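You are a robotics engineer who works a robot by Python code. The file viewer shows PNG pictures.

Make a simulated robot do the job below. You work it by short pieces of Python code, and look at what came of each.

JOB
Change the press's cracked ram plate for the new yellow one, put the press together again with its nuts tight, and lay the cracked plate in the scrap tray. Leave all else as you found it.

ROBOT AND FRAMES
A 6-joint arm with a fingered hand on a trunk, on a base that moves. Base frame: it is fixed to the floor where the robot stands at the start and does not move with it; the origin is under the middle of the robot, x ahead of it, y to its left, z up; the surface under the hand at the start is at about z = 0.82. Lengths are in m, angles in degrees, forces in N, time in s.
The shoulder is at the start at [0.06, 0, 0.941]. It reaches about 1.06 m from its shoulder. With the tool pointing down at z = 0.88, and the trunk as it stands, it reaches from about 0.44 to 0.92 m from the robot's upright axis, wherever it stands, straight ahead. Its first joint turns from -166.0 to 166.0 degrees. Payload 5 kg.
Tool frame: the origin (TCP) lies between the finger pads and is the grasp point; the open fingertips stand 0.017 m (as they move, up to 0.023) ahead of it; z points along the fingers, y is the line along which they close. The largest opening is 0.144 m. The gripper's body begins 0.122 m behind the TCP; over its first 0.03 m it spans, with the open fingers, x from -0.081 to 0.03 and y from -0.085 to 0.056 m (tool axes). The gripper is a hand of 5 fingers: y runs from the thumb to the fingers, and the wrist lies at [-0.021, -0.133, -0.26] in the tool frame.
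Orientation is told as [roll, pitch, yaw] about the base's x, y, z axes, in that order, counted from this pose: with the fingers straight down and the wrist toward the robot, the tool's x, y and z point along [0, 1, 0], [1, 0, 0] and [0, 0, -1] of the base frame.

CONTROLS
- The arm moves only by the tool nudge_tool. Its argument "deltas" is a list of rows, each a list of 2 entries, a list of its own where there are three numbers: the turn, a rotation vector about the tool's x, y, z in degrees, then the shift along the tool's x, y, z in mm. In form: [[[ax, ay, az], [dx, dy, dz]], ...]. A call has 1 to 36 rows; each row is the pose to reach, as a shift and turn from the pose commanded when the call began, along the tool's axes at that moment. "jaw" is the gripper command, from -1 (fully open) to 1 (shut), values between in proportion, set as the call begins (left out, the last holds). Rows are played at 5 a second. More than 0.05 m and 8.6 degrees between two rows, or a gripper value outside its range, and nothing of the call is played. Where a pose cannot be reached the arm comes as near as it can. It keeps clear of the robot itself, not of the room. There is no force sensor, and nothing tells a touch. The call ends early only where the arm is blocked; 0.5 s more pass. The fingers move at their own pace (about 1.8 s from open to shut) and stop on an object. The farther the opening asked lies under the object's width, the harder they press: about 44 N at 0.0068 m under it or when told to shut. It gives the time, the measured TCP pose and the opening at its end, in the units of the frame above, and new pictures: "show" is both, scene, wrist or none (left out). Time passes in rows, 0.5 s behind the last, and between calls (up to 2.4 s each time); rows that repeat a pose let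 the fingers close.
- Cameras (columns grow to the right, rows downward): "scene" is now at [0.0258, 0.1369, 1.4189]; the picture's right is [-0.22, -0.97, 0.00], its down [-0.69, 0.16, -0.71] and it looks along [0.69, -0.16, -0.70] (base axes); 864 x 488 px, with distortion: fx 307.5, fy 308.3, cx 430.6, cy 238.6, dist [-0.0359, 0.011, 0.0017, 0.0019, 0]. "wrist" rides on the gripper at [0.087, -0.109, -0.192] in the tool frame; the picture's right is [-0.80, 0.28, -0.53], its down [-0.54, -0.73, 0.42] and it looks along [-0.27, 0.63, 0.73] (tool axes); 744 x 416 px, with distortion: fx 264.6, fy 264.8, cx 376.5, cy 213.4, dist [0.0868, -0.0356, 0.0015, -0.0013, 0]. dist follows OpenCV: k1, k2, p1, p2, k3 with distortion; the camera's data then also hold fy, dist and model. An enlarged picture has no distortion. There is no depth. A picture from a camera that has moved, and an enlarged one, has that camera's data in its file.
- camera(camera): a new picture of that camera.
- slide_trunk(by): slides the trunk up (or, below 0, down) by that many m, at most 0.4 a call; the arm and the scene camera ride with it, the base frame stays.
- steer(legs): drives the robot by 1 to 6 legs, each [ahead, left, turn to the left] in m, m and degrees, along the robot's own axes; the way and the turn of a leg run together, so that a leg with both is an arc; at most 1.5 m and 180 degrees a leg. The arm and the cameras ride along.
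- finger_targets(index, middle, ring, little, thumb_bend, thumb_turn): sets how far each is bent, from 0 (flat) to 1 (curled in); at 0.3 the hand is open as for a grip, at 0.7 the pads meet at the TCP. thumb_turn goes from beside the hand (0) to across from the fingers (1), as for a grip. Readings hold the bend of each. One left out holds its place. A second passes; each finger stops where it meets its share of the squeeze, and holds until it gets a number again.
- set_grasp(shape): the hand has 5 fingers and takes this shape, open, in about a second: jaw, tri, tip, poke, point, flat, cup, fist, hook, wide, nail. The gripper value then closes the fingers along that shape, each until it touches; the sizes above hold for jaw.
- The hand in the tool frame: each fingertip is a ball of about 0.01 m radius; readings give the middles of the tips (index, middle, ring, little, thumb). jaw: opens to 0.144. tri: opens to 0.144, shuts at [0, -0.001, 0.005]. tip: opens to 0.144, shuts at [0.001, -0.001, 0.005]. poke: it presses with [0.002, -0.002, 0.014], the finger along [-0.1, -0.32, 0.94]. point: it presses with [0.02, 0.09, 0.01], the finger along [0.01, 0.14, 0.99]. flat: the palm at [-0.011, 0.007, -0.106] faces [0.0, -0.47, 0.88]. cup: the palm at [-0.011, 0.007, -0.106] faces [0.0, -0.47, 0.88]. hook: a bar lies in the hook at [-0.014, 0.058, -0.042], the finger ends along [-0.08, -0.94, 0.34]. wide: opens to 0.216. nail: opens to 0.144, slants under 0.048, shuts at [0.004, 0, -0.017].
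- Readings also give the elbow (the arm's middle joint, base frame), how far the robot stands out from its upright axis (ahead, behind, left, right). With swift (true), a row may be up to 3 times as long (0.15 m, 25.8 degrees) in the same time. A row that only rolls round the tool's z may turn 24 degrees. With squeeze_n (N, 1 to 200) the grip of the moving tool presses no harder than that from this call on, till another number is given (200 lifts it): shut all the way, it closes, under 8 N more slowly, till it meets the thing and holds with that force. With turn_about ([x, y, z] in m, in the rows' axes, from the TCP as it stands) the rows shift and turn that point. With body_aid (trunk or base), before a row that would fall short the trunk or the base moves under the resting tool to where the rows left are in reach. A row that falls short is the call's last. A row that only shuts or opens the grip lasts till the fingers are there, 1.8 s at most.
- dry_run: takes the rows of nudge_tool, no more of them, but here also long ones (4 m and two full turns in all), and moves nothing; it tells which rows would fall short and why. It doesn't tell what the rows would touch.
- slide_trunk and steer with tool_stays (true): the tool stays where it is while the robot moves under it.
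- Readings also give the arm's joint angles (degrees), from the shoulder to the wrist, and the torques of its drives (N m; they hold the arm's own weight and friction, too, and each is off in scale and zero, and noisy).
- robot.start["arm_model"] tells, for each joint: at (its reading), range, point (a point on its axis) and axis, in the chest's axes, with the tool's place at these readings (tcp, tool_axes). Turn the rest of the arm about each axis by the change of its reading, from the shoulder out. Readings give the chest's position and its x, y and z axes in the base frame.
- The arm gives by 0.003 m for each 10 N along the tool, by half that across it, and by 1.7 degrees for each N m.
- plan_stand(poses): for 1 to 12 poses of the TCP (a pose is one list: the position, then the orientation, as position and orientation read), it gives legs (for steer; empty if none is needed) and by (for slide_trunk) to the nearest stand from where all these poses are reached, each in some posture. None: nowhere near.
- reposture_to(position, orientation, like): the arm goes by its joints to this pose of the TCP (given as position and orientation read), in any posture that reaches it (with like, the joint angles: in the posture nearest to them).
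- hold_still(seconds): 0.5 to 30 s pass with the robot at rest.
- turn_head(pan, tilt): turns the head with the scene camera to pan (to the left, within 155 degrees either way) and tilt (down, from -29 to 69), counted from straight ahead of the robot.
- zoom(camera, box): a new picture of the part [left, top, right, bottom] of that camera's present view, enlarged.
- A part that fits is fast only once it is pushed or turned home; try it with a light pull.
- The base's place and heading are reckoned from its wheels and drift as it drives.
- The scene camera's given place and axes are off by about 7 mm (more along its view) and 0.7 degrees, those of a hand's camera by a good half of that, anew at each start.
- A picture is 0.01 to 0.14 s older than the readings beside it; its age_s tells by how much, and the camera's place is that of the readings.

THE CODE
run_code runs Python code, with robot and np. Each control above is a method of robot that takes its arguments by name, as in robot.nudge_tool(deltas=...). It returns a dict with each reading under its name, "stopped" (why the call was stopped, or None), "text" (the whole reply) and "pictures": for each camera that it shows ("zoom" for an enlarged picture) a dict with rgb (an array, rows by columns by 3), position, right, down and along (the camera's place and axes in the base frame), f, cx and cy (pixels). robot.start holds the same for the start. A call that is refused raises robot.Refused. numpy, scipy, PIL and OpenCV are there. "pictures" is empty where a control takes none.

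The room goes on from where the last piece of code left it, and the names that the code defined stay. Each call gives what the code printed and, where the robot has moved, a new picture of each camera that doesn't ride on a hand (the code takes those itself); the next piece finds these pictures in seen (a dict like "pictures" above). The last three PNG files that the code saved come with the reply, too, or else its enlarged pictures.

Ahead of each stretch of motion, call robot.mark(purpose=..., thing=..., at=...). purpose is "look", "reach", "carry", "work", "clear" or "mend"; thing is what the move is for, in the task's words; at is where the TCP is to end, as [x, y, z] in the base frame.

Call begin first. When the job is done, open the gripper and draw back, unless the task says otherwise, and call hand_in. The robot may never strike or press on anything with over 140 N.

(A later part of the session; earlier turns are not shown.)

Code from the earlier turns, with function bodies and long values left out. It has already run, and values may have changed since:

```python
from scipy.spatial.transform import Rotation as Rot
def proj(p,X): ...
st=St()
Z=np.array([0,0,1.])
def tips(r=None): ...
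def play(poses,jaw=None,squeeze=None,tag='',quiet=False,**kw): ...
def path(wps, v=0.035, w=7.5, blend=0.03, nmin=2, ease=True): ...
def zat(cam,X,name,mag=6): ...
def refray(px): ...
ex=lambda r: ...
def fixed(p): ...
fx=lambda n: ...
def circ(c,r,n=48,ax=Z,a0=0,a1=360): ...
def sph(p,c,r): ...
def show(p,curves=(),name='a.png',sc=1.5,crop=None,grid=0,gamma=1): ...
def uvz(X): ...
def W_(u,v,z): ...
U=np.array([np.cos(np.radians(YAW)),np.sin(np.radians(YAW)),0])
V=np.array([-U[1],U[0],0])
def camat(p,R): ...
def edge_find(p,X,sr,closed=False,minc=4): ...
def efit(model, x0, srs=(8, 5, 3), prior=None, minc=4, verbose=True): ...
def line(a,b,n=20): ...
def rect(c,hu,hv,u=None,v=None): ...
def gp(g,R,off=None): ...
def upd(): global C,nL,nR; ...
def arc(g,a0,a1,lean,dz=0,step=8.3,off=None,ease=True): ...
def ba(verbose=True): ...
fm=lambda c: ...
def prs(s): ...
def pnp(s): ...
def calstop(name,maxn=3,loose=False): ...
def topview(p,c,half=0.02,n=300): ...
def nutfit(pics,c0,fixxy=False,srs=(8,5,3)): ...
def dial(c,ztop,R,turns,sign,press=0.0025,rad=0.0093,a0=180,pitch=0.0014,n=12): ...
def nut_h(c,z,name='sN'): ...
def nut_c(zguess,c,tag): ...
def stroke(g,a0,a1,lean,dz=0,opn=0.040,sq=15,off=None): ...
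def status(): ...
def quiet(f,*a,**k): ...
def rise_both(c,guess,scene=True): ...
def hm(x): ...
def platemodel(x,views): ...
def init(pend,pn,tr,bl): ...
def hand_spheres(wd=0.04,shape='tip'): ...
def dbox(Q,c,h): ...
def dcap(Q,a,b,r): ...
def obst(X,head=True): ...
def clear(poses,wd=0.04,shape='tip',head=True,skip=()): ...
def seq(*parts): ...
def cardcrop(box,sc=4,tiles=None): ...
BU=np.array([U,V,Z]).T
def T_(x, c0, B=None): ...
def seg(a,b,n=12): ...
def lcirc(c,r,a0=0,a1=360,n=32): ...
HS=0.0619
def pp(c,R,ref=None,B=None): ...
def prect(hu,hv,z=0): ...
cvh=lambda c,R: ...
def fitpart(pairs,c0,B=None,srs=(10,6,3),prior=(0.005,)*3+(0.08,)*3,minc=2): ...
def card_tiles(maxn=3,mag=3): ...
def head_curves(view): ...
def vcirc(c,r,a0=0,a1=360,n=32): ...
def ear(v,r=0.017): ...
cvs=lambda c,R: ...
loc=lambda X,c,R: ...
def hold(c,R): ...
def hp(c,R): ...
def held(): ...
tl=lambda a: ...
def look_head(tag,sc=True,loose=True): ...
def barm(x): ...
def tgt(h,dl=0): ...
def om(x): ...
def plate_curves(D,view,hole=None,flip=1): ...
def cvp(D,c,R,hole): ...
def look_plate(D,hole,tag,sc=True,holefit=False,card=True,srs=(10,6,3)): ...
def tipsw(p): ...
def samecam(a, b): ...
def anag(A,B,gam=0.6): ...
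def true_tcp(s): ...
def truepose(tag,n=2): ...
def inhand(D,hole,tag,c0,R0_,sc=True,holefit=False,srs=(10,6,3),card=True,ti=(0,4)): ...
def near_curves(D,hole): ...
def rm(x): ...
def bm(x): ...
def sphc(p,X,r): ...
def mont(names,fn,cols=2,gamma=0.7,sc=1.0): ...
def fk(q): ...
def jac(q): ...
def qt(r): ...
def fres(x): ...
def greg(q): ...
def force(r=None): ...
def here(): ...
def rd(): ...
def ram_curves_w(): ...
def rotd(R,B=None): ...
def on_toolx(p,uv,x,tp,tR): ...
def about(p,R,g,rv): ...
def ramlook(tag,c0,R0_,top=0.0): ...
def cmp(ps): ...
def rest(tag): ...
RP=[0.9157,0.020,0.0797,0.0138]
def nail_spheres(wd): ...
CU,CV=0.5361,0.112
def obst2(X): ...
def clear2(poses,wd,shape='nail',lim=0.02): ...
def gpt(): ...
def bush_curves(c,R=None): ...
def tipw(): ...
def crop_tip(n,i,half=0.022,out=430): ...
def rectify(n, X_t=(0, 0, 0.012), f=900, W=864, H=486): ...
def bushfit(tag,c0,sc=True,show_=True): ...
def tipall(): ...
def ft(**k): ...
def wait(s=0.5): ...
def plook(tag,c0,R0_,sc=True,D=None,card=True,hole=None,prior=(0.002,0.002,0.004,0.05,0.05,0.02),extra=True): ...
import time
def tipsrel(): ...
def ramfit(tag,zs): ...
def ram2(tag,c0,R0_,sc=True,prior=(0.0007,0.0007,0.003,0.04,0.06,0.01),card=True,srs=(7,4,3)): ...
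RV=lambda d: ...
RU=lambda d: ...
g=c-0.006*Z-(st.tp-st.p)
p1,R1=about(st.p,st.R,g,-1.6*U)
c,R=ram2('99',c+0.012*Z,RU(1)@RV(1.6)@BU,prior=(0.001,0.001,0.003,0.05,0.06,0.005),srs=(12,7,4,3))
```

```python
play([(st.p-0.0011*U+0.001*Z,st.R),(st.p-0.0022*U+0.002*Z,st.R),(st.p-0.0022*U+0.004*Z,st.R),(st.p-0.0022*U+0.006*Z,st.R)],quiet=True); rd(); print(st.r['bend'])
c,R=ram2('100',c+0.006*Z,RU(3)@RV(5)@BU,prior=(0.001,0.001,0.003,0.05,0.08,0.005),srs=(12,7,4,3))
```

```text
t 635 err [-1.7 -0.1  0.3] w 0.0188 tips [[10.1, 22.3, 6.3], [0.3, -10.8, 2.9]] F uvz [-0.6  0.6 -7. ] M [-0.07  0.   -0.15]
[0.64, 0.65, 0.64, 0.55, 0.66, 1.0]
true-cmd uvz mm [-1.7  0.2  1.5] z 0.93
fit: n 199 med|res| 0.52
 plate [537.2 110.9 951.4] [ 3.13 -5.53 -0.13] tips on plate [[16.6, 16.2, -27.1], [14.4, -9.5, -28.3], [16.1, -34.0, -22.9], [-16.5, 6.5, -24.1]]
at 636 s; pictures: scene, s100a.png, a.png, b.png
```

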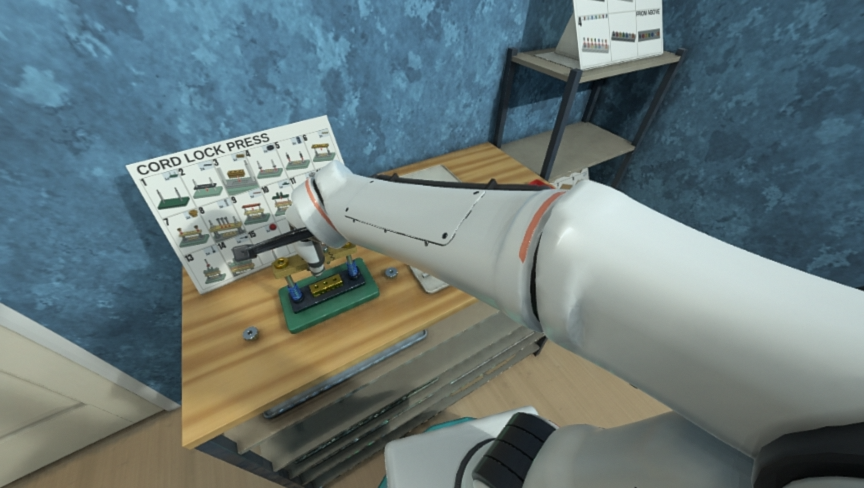

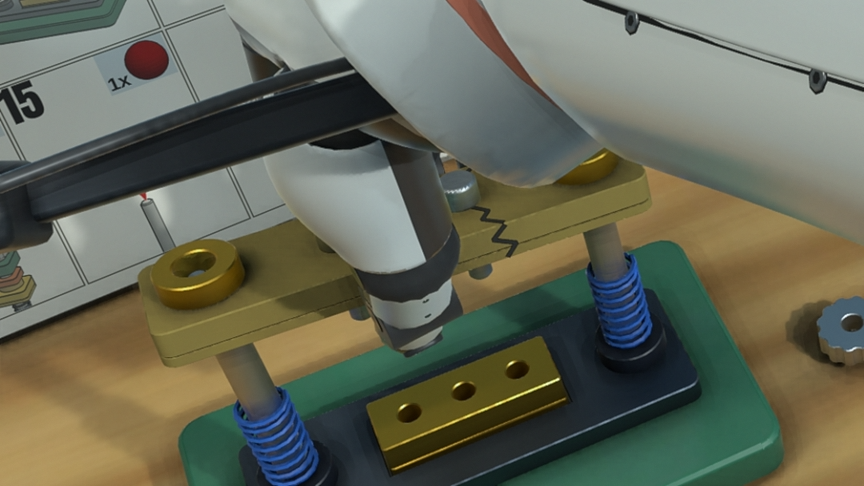

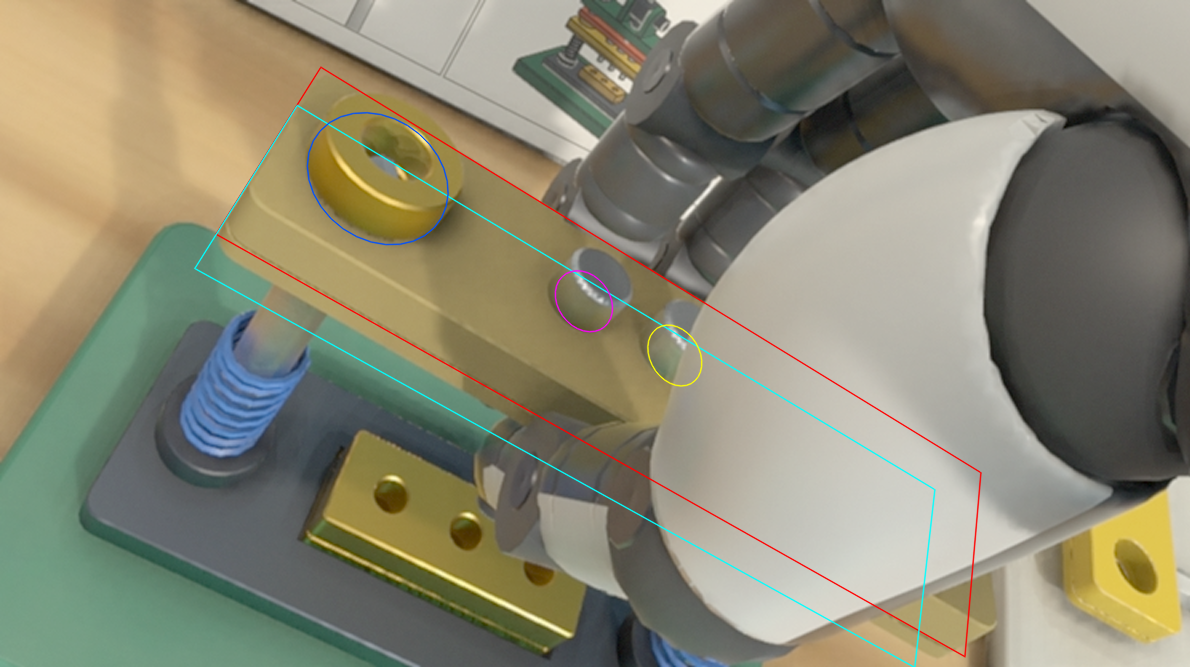

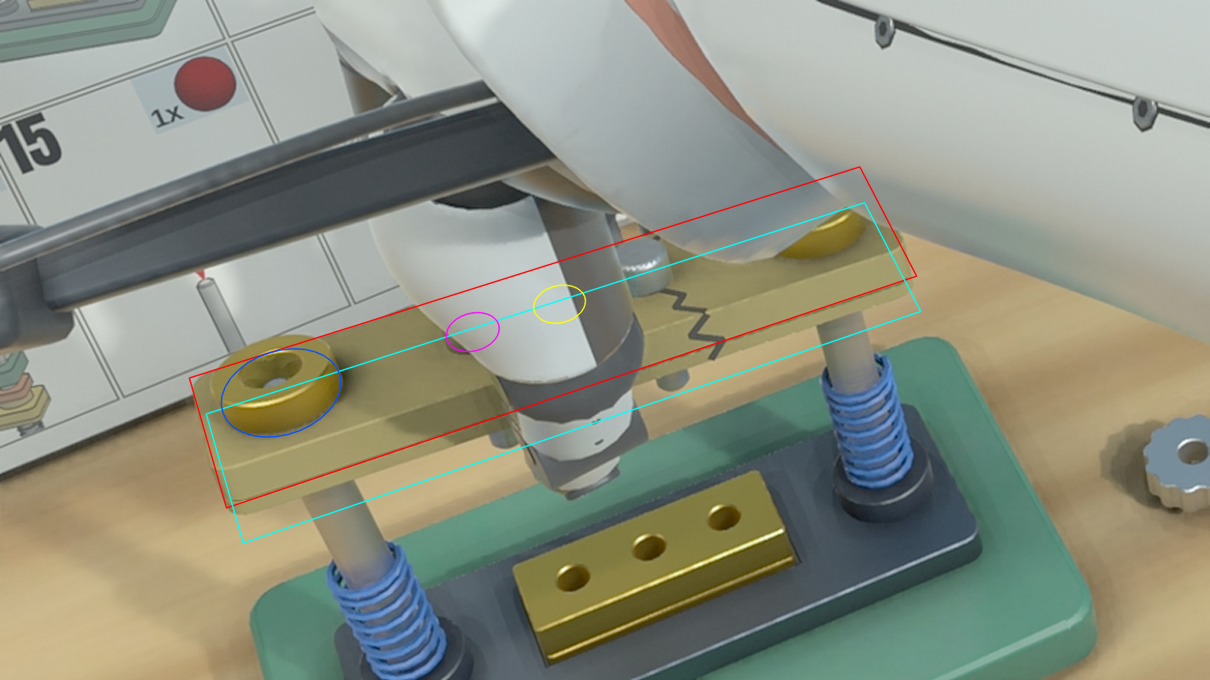

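```python
c,R=ram2('101',W_(CU+0.003,CV-0.0015,0.9545),RU(3)@RV(14)@BU,prior=(0.002,0.001,0.003,0.05,0.08,0.008),srs=(9,6,4,3))
print(st.r['clock'])
```

```text
true-cmd uvz mm [-1.7  0.2  1.5] z 0.93
fit: n 243 med|res| 0.37
 plate [539.  110.7 955.2] [ 3.43 10.22  0.29] tips on plate [[22.3, 16.1, -25.8], [20.5, -9.6, -27.3], [20.6, -34.1, -21.6], [-10.5, 6.3, -31.8]]
635.4
at 636 s; pictures: s101a.png, a.png, b.png
```

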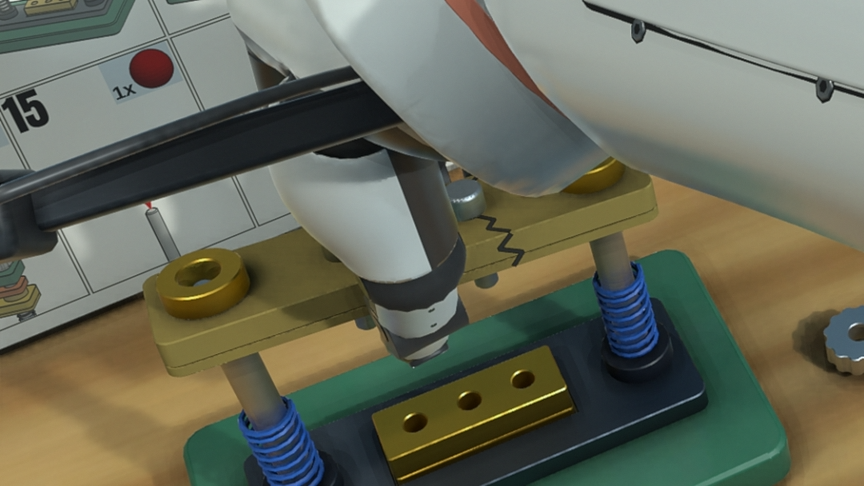

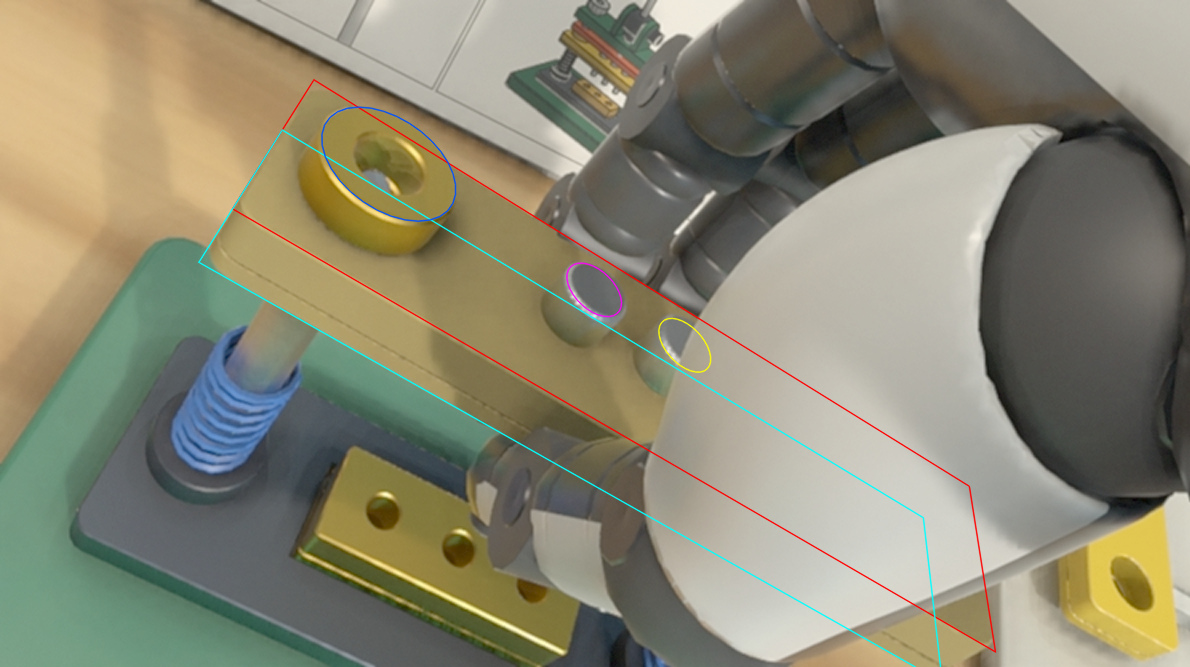

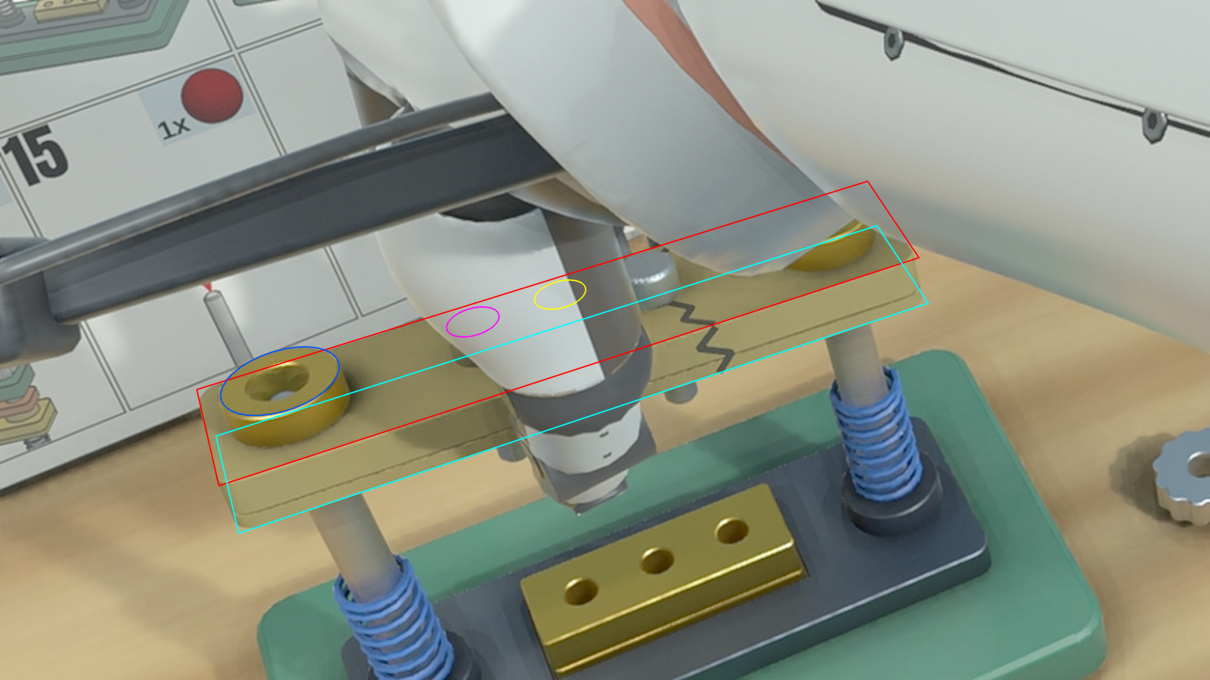

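```python
g=c-0.012*R[:,2]-(st.tp-st.p)
p1,R1=about(st.p,st.R,g,-4.0*V-1.0*U)
play(path([(p1+0.007*Z,R1)],v=0.002,w=1.3,ease=False),quiet=True); rd(); print(st.r['bend'])
ft(index=0.657,middle=0.67,ring=0.667)
c,R=ram2('102',c+0.008*Z-0.0015*U,RU(1.5)@RV(3)@BU,prior=(0.002,0.001,0.003,0.05,0.08,0.012),srs=(10,6,4,3))
```

```text
t 637 err [-1.5 -1.1 -0.9] w 0.0185 tips [[10.1, 22.3, 6.3], [-0.2, -9.6, 3.3]] F uvz [-0.6  0.4 -5.9] M [ 0.06 -0.15 -0.09]
[0.64, 0.65, 0.64, 0.55, 0.66, 1.0]
638.2 [0.63, 0.66, 0.64, 0.55, 0.68, 1.0] [[10.1, 22.3, 6.3], [-16.8, 15.8, 6.2], [-0.2, -9.6, 3.3]] F uvz [-2.2  1.2 -5.6] M [-0.07  0.18 -0.16]
true-cmd uvz mm [-2.2 -1.2 -0.8] z 0.9344
fit: n 196 med|res| 0.81
 plate [542.7 108.8 960.1] [ 0.4  -5.38  1.16] tips on plate [[12.0, 17.6, -28.9], [4.9, -9.0, -31.5], [8.1, -32.2, -28.3], [-20.2, 8.0, -28.6]]
at 638 s; pictures: scene, s102a.png, a.png, b.png
```

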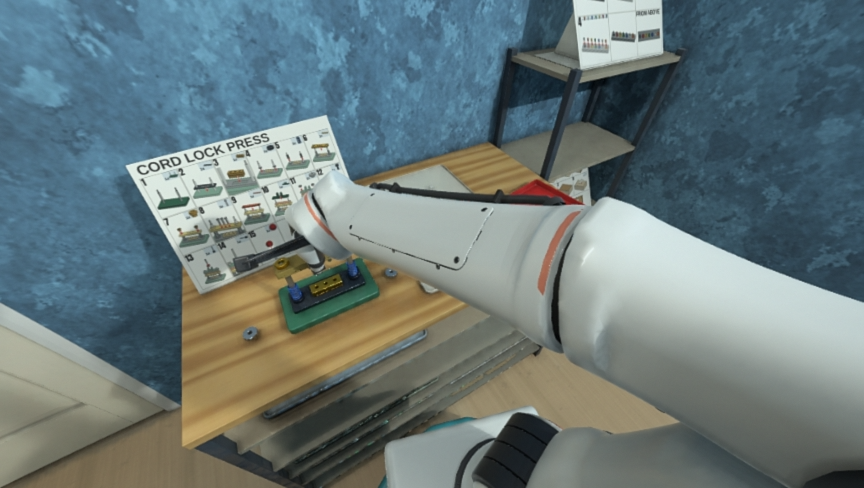

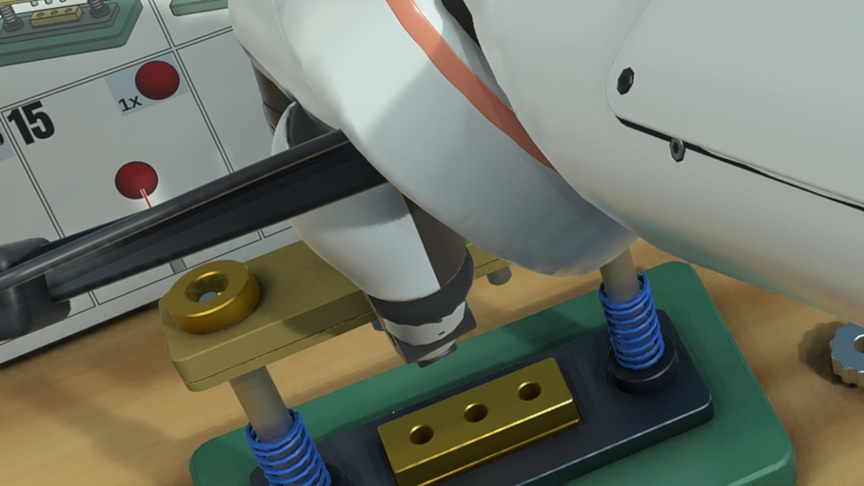

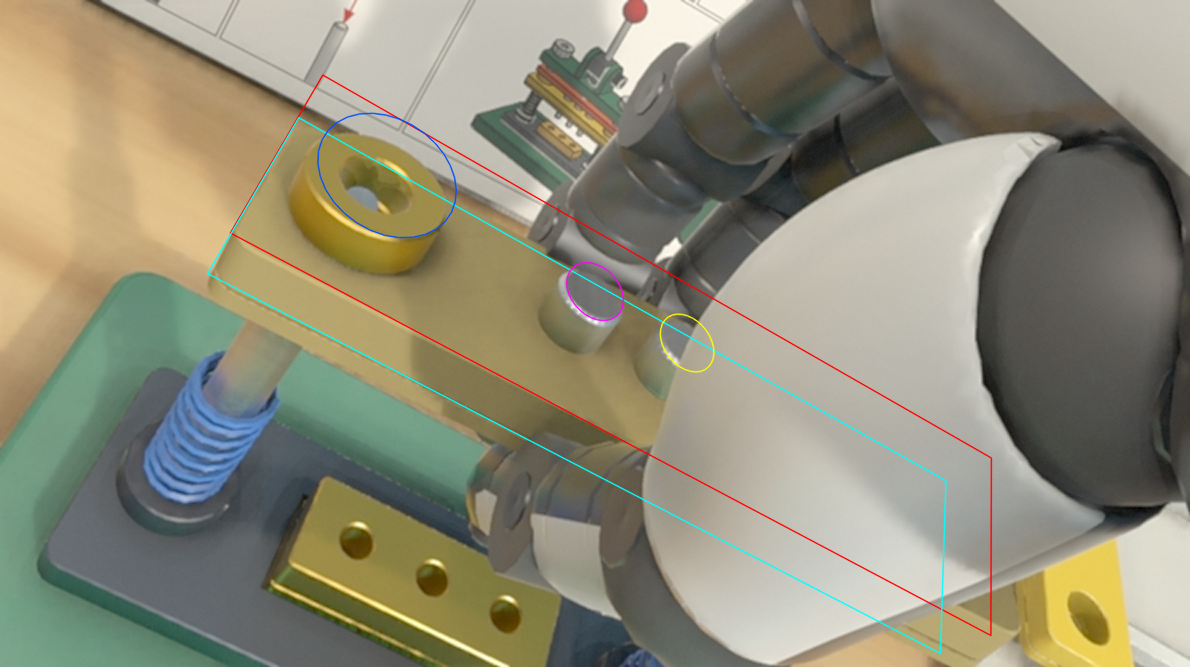

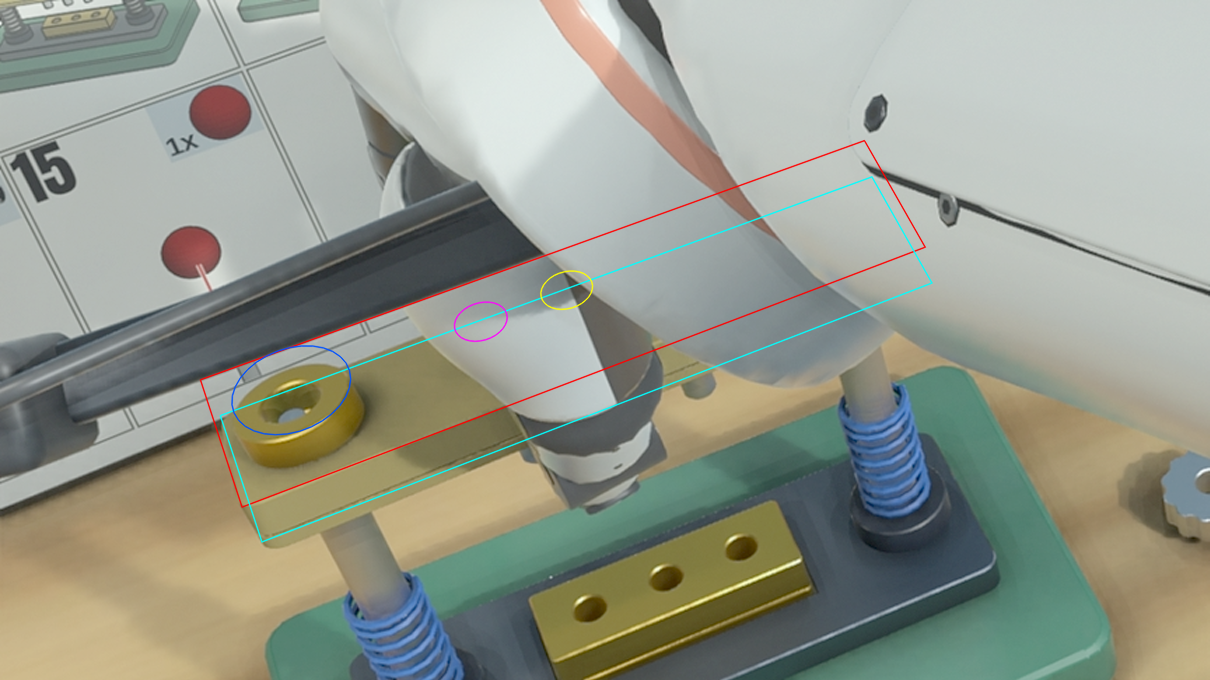

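```python
def ramprs(tag,sc=True,contents=True):
    hu,hv,th=RP[1:4]
    w=fx('w'+tag+'a'); prs=[(w,ram_curves_w()+([lcirc([0,0.0199,0.008],0.0058),lcirc([0,HS,0.0084],0.0125),lcirc([0,HS,0.0084],0.0072),lcirc([0,HS,0.0],0.013,120,260)] if contents else []))]
    if sc: prs.append((fx('s'+tag+'a'),[seg([-hu,0.02,0],[-hu,hv-0.008,0]),seg([-hu,0.02,-th],[-hu,hv-0.008,-th]),seg([hu,0.032,0],[hu,0.046,0]),seg([-0.014,hv,0],[0.014,hv,0])]+([lcirc([0,HS,0.0084],0.0125)] if contents else [])))
    return prs
def score(prs,c,R):
    s=0
    for p,cs in prs:
        for cv in cs:
            X=c+cv@R.T; e,n,ok=edge_find(p,X,3,minc=2); d=np.abs(((proj(p,X)-e)*n).sum(1)); s+=(np.exp(-(d/1.0)**2)*ok).sum()
    return s
def multifit(prs,c0,R0_,dv=(-6,0,6),du=(-4,0,4),dz=(-0.004,0,0.004),prior=(0.003,0.002,0.003,0.05,0.08,0.02),top=3):
    out=[]
    for a in dv:
        for b in du:
            for z in dz:
                try:
                    c,R=quiet(fitpart,prs,c0+z*Z,R0_@ex(np.radians([b,a,0])),prior=prior,srs=(8,5,3)); out.append((score(prs,c,R),c,R))
                except Exception as e: pass
    out.sort(key=lambda o:-o[0])
    for s,c,R in out[:top]: print('  %.0f'%s,(uvz(c)*1000).round(1),rotd(R))
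    return out[0][1:]
def showram(prs,c,R):
    Tt=st.tp+tips()@st.tR.T; print(' tips on plate',(((Tt[[0,1,2,4]]-c)@R)*1000).round(1).tolist())
    cv=cvp(RP,c,R,0.013)[:2]+[c+lcirc([0,k,0.008],0.0058)@R.T for k in (0.0199,0)]+[c+lcirc([0,HS,0.0084],0.0125)@R.T]
    for (p,_),n in zip(prs,('a.png','b.png')): show(p,cv,n,sc=1.5,gamma=0.6)
    st.oc=st.tR.T@(c-st.tp); st.oR=st.tR.T@R
t0=time.time(); prs=ramprs('102'); c,R=multifit(prs,W_(CU+0.002,CV-0.001,0.960),RV(8)@BU); showram(prs,c,R); print(time.time()-t0)
```

```text
  128 [539.7 109.  960.6] [-3.27  5.79 -0.08]
  123 [540.1 108.9 958.7] [-1.97 10.59  0.83]
  120 [536.1 108.9 962.3] [-2.57 10.67 -0.55]
 tips on plate [[20.0, 19.4, -25.0], [14.1, -7.0, -30.6], [17.3, -30.3, -28.3], [-11.5, 9.5, -31.7]]
32.827574253082275
at 638 s; pictures: a.png, b.png
```

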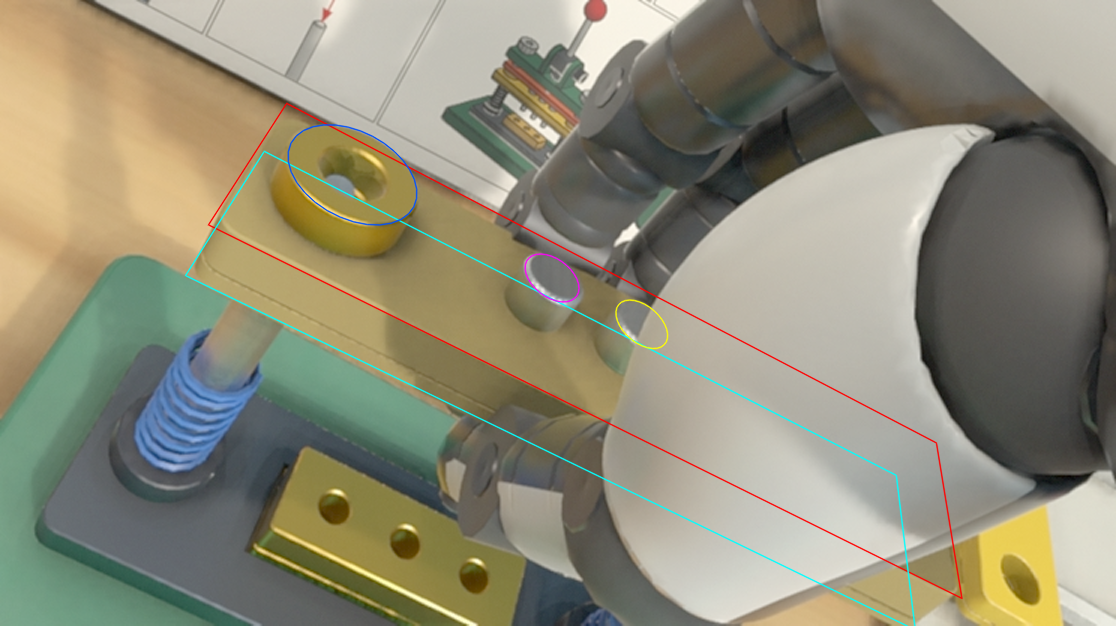

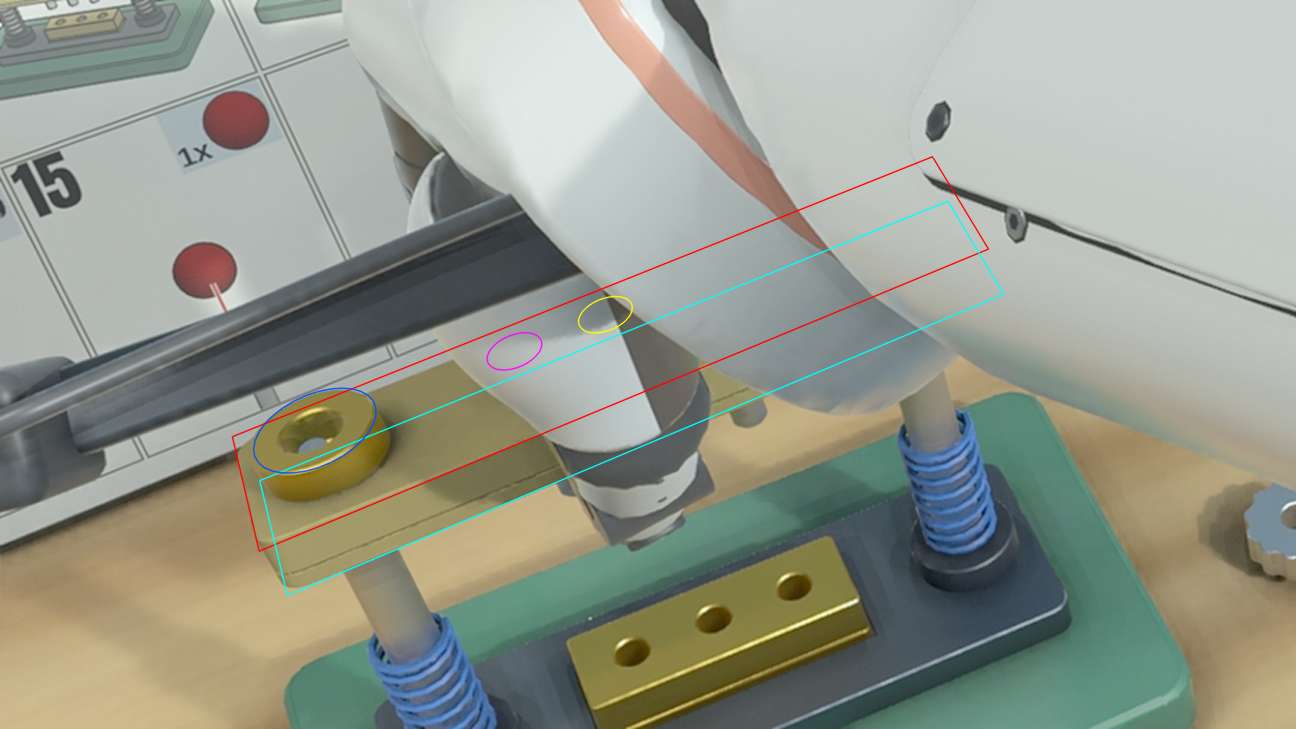

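```python
c_prev,R_prev=c,R
play(path([(st.p+0.010*Z-0.0005*U,st.R)],v=0.0025,ease=False),quiet=True); rd(); print(st.r['bend'],(tips()*1000).round(1).tolist())
truepose('103'); zat('wrist',c+0.01*Z+0.02*V,'w103a',2.8); zat('scene',c+0.01*Z,'s103a',6)
prs=ramprs('103'); c,R=multifit(prs,c+0.010*Z,RU(-1.5)@RV(9)@BU,dv=(-3,3),du=(-3,0,3),dz=(-0.002,0.002)); showram(prs,c,R)
```

```text
t 640 err [-1.9 -0.  -0.4] w 0.0150 tips [[8.0, 20.7, 5.3], [-0.1, -8.8, 2.6]] F uvz [-0.   1.7 -5.4] M [ 0.   -0.09 -0.04]
[0.64, 0.68, 0.67, 0.55, 0.69, 1.0] [[8.0, 20.7, 5.3], [-15.0, 15.3, 4.5], [-39.4, 16.7, -0.1], [-60.7, 39.8, -16.7], [-0.1, -8.8, 2.6]]
Traceback (most recent call last):
  File "code158", line 4, in <module>
    truepose('103'); zat('wrist',c+0.01*Z+0.02*V,'w103a',2.8); zat('scene',c+0.01*Z,'s103a',6)
    ~~~~~~~~^^^^^^^
  File "code65", line 3, in truepose
    s_=quiet(calstop,'w'+tag,n,loose=True)
  File "code27", line 4, in quiet
    with contextlib.redirect_stdout(io.StringIO()): return f(*a,**k)
                                                           ~^^^^^^^^
  File "code19", line 37, in calstop
    if loose: pnp(s); prs(s)
                      ~~~^^^
TypeError: 'list' object is not callable
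at 640 s; pictures: scene, 874_zoom.png, 875_zoom.png
```

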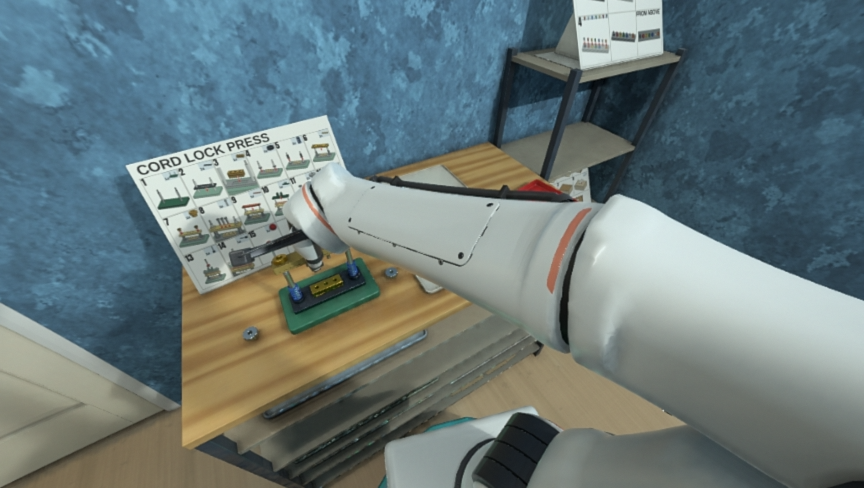

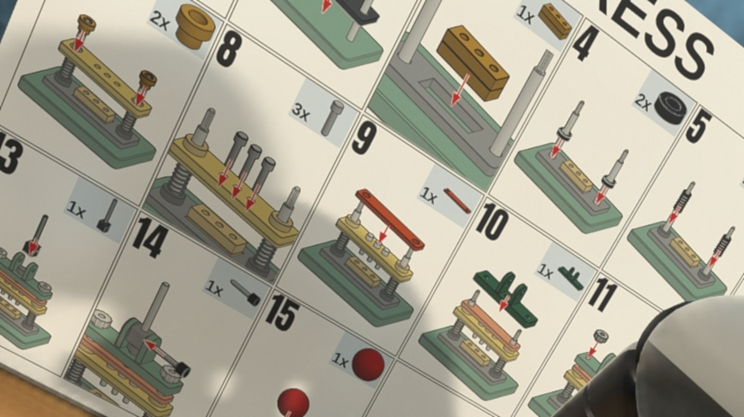

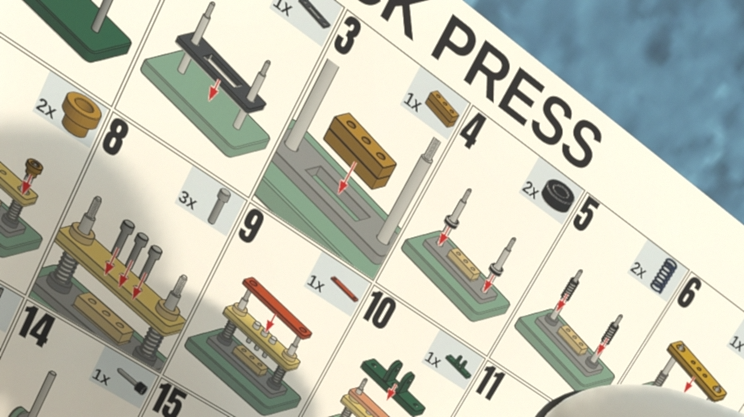

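```python
import linecache, re
defs={}
for k,v in list(linecache.cache.items()):
    if str(k).startswith('code'):
        for m in re.finditer(r'^def (\w+)\(',''.join(v[2]),re.M): defs[m.group(1)]=k
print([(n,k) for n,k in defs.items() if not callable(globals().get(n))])
src=''.join(linecache.cache[defs['prs']][2]); m=re.search(r'^def prs\(.*?(?=^\S)',src,re.M|re.S); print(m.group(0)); exec(m.group(0))
truepose('103'); zat('wrist',c+0.01*Z+0.02*V,'w103a',2.8); zat('scene',c+0.01*Z,'s103a',6)
PR=ramprs('103'); c,R=multifit(PR,c+0.010*Z,RU(-1.5)@RV(9)@BU,dv=(-3,3),du=(-3,0,3),dz=(-0.002,0.002)); showram(PR,c,R)
```

```text
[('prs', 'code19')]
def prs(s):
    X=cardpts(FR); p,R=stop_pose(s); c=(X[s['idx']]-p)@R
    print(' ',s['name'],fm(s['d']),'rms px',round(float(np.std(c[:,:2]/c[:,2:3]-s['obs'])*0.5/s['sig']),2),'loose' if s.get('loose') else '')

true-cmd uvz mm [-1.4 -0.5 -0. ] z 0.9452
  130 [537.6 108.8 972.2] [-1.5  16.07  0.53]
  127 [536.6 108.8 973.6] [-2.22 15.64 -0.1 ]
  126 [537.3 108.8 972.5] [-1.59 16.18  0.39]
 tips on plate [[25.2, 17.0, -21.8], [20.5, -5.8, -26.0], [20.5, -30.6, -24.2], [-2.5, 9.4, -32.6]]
at 640 s; pictures: s103a.png, a.png, b.png
```

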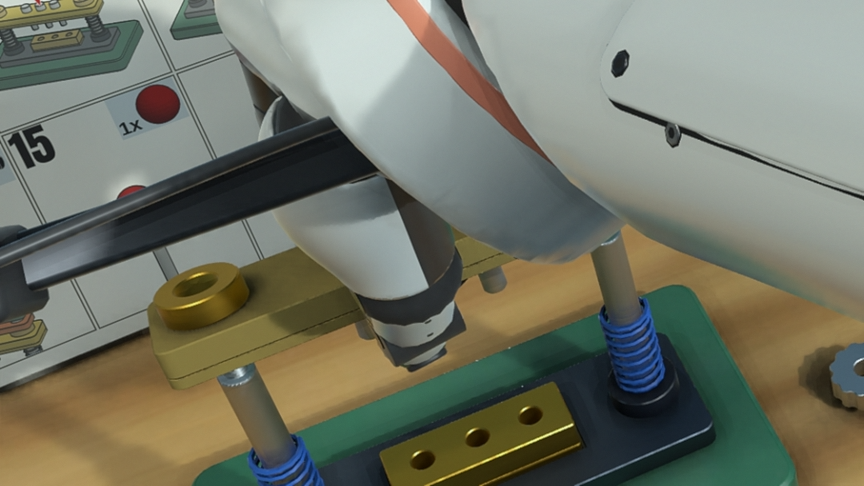

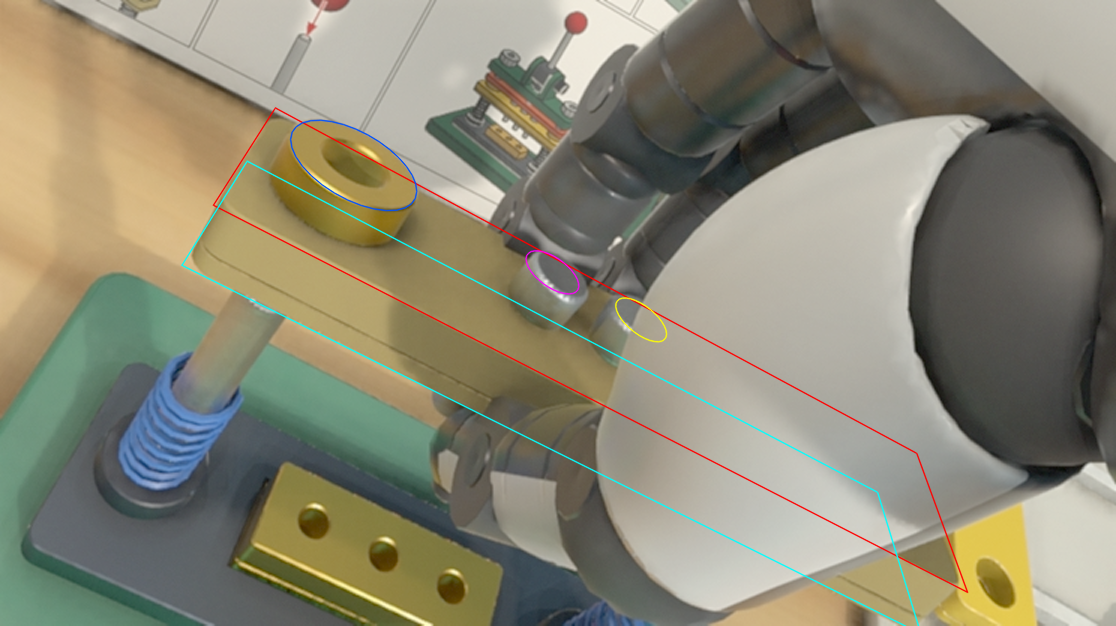

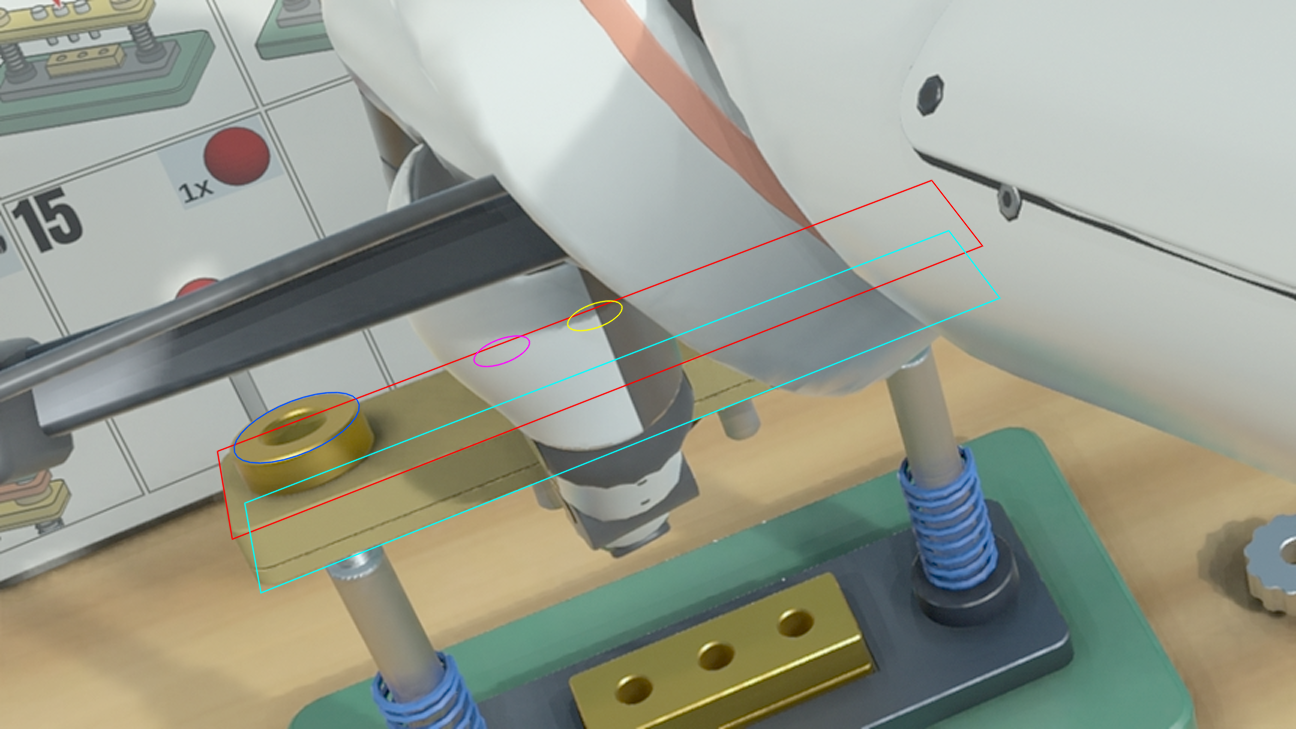

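```python
ft(index=0.642,thumb_bend=0.655); print((tips()*1000).round(1).tolist())
def ramstep(tag,c0,R0_,dv=(-6,0,6),du=(-3,0,3),dz=(-0.002,0.002),card=True,sc=True):
    if card: truepose(tag)
    zat('wrist',c0+0.02*R0_[:,1],'w'+tag+'a',2.8)
    if sc: zat('scene',c0,'s'+tag+'a',6)
    PR=ramprs(tag,sc); c,R=multifit(PR,c0,R0_,dv=dv,du=du,dz=dz); showram(PR,c,R); return c,R
c,R=ramstep('104',c-0.002*Z-0.001*U,RU(-1.5)@RV(9)@BU)
```

```text
641.5 [0.63, 0.7, 0.7, 0.55, 0.68, 1.0] [[8.9, 20.8, 7.1], [-16.7, 10.7, 1.5], [-0.1, -18.8, 6.4]] F uvz [-2.7 -3.4 -8.9] M [-0.11  0.23 -0.15]
[[8.9, 20.8, 7.1], [-16.7, 10.7, 1.5], [-37.5, 12.7, -2.4], [-60.7, 39.8, -16.7], [-0.1, -18.8, 6.4]]
true-cmd uvz mm [-2.4 -0.7 -2.4] z 0.9428
  85 [534.9 108.9 967.5] [0.97 5.51 1.41]
  84 [535.1 108.8 967.2] [0.93 5.23 1.38]
  72 [536.6 109.  965.3] [0.61 3.51 1.08]
 tips on plate [[23.0, 16.4, -26.0], [11.6, -9.2, -25.0], [12.3, -30.3, -22.4], [-15.7, 8.6, -35.6]]
at 643 s; pictures: scene, s104a.png, a.png, b.png
```

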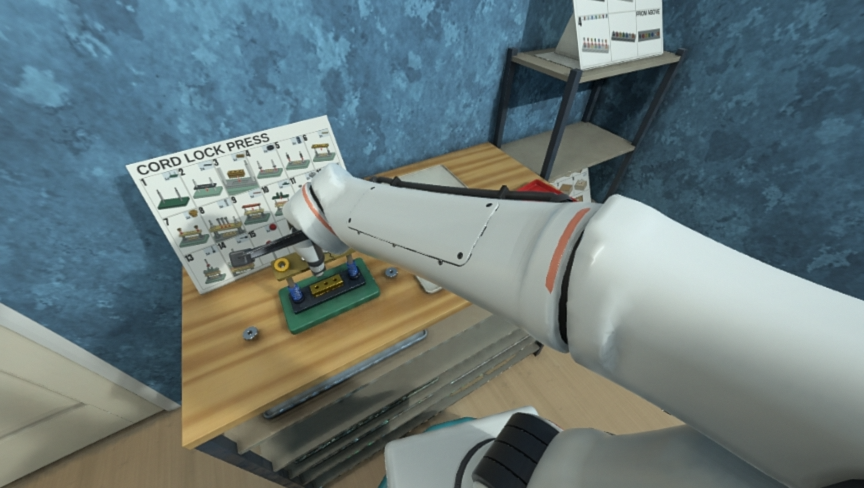

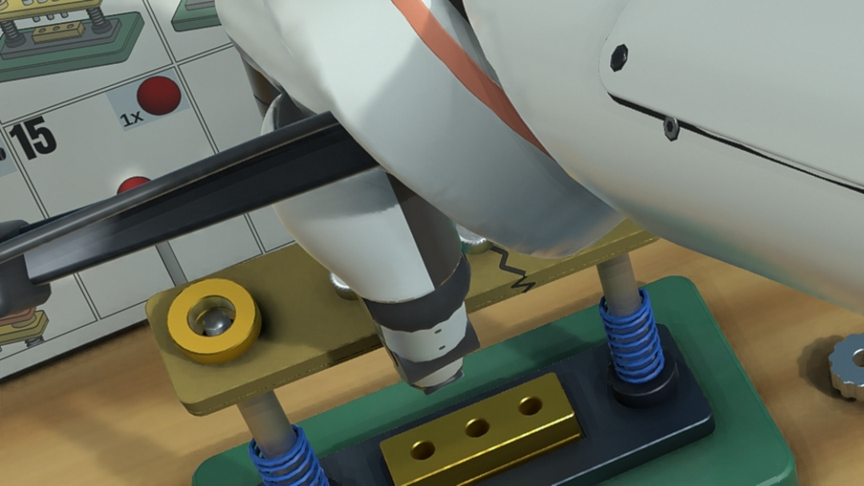

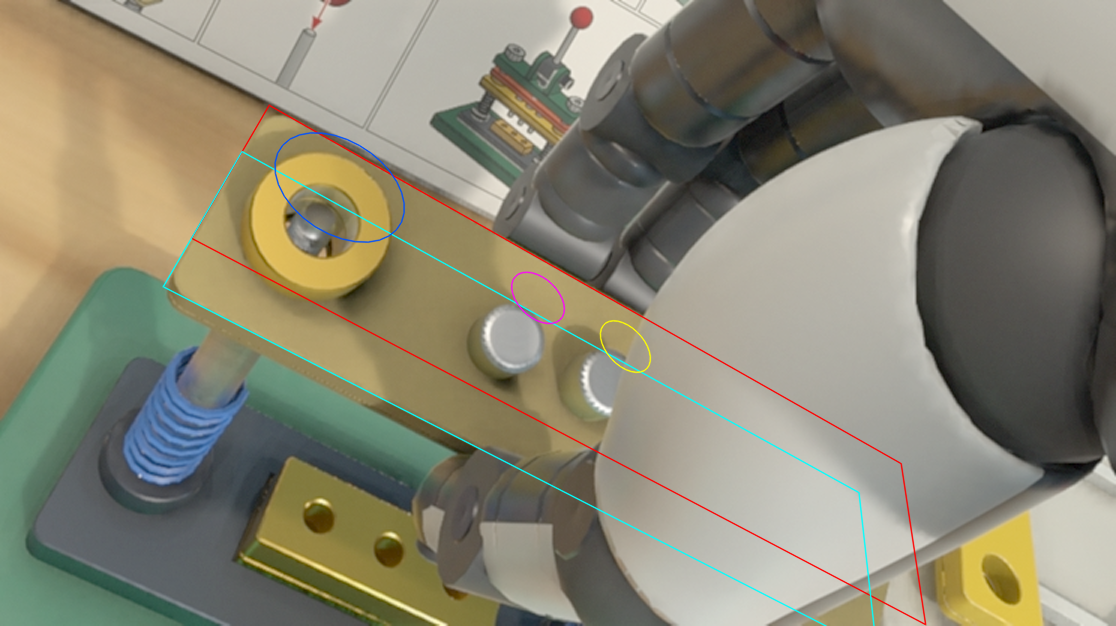

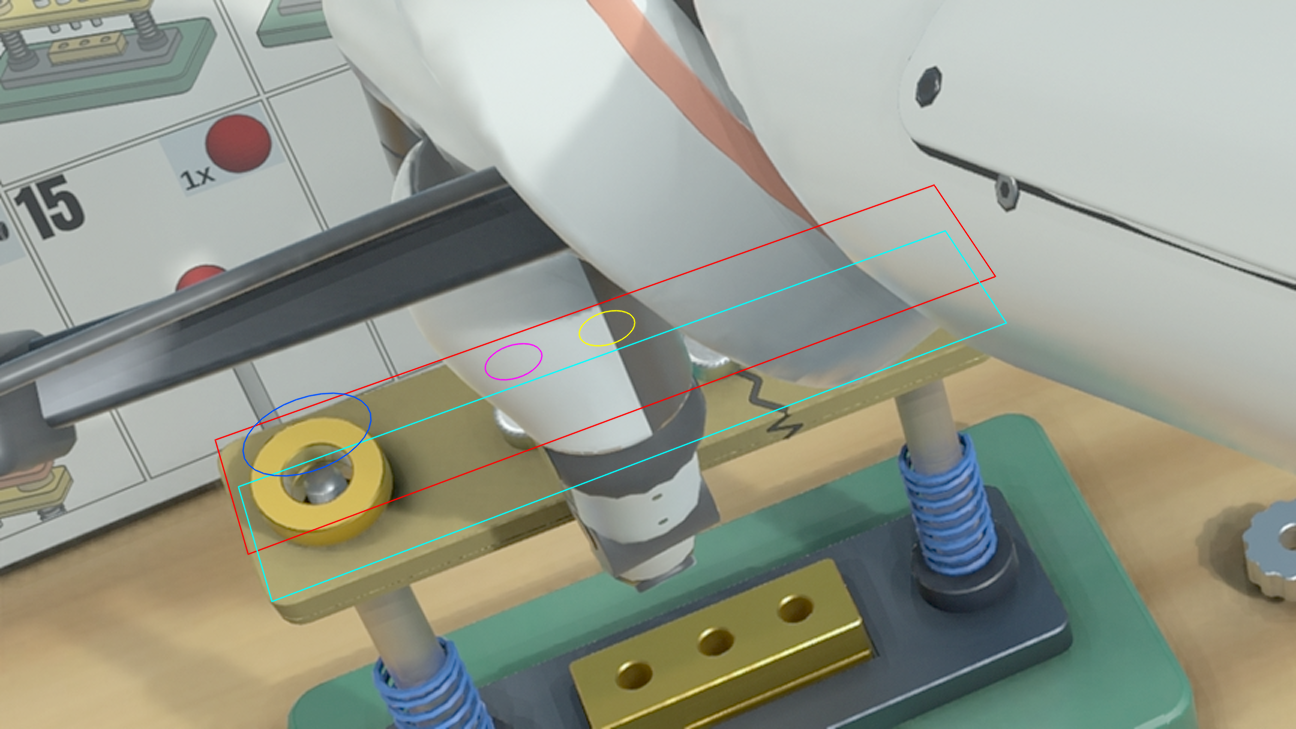

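```python
c,R=ramstep('105',W_(CU-0.005,CV-0.002,0.965),RV(-21)@BU); r=robot.camera(camera='wrist'); print(r['text'][:600])
```

```text
true-cmd uvz mm [-1.4 -0.1 -1.1] z 0.9442
  141 [532.1 109.9 959. ] [  2.33 -22.48  -1.16]
  140 [532.1 109.9 959. ] [  2.27 -22.6   -1.2 ]
  140 [532.2 109.9 958.9] [  2.39 -22.73  -1.17]
 tips on plate [[14.8, 16.5, -26.2], [6.2, -9.4, -19.8], [9.0, -30.4, -17.6], [-23.5, 7.1, -16.6]]
taken
at 643 s; pictures: s105a.png, a.png, b.png
```

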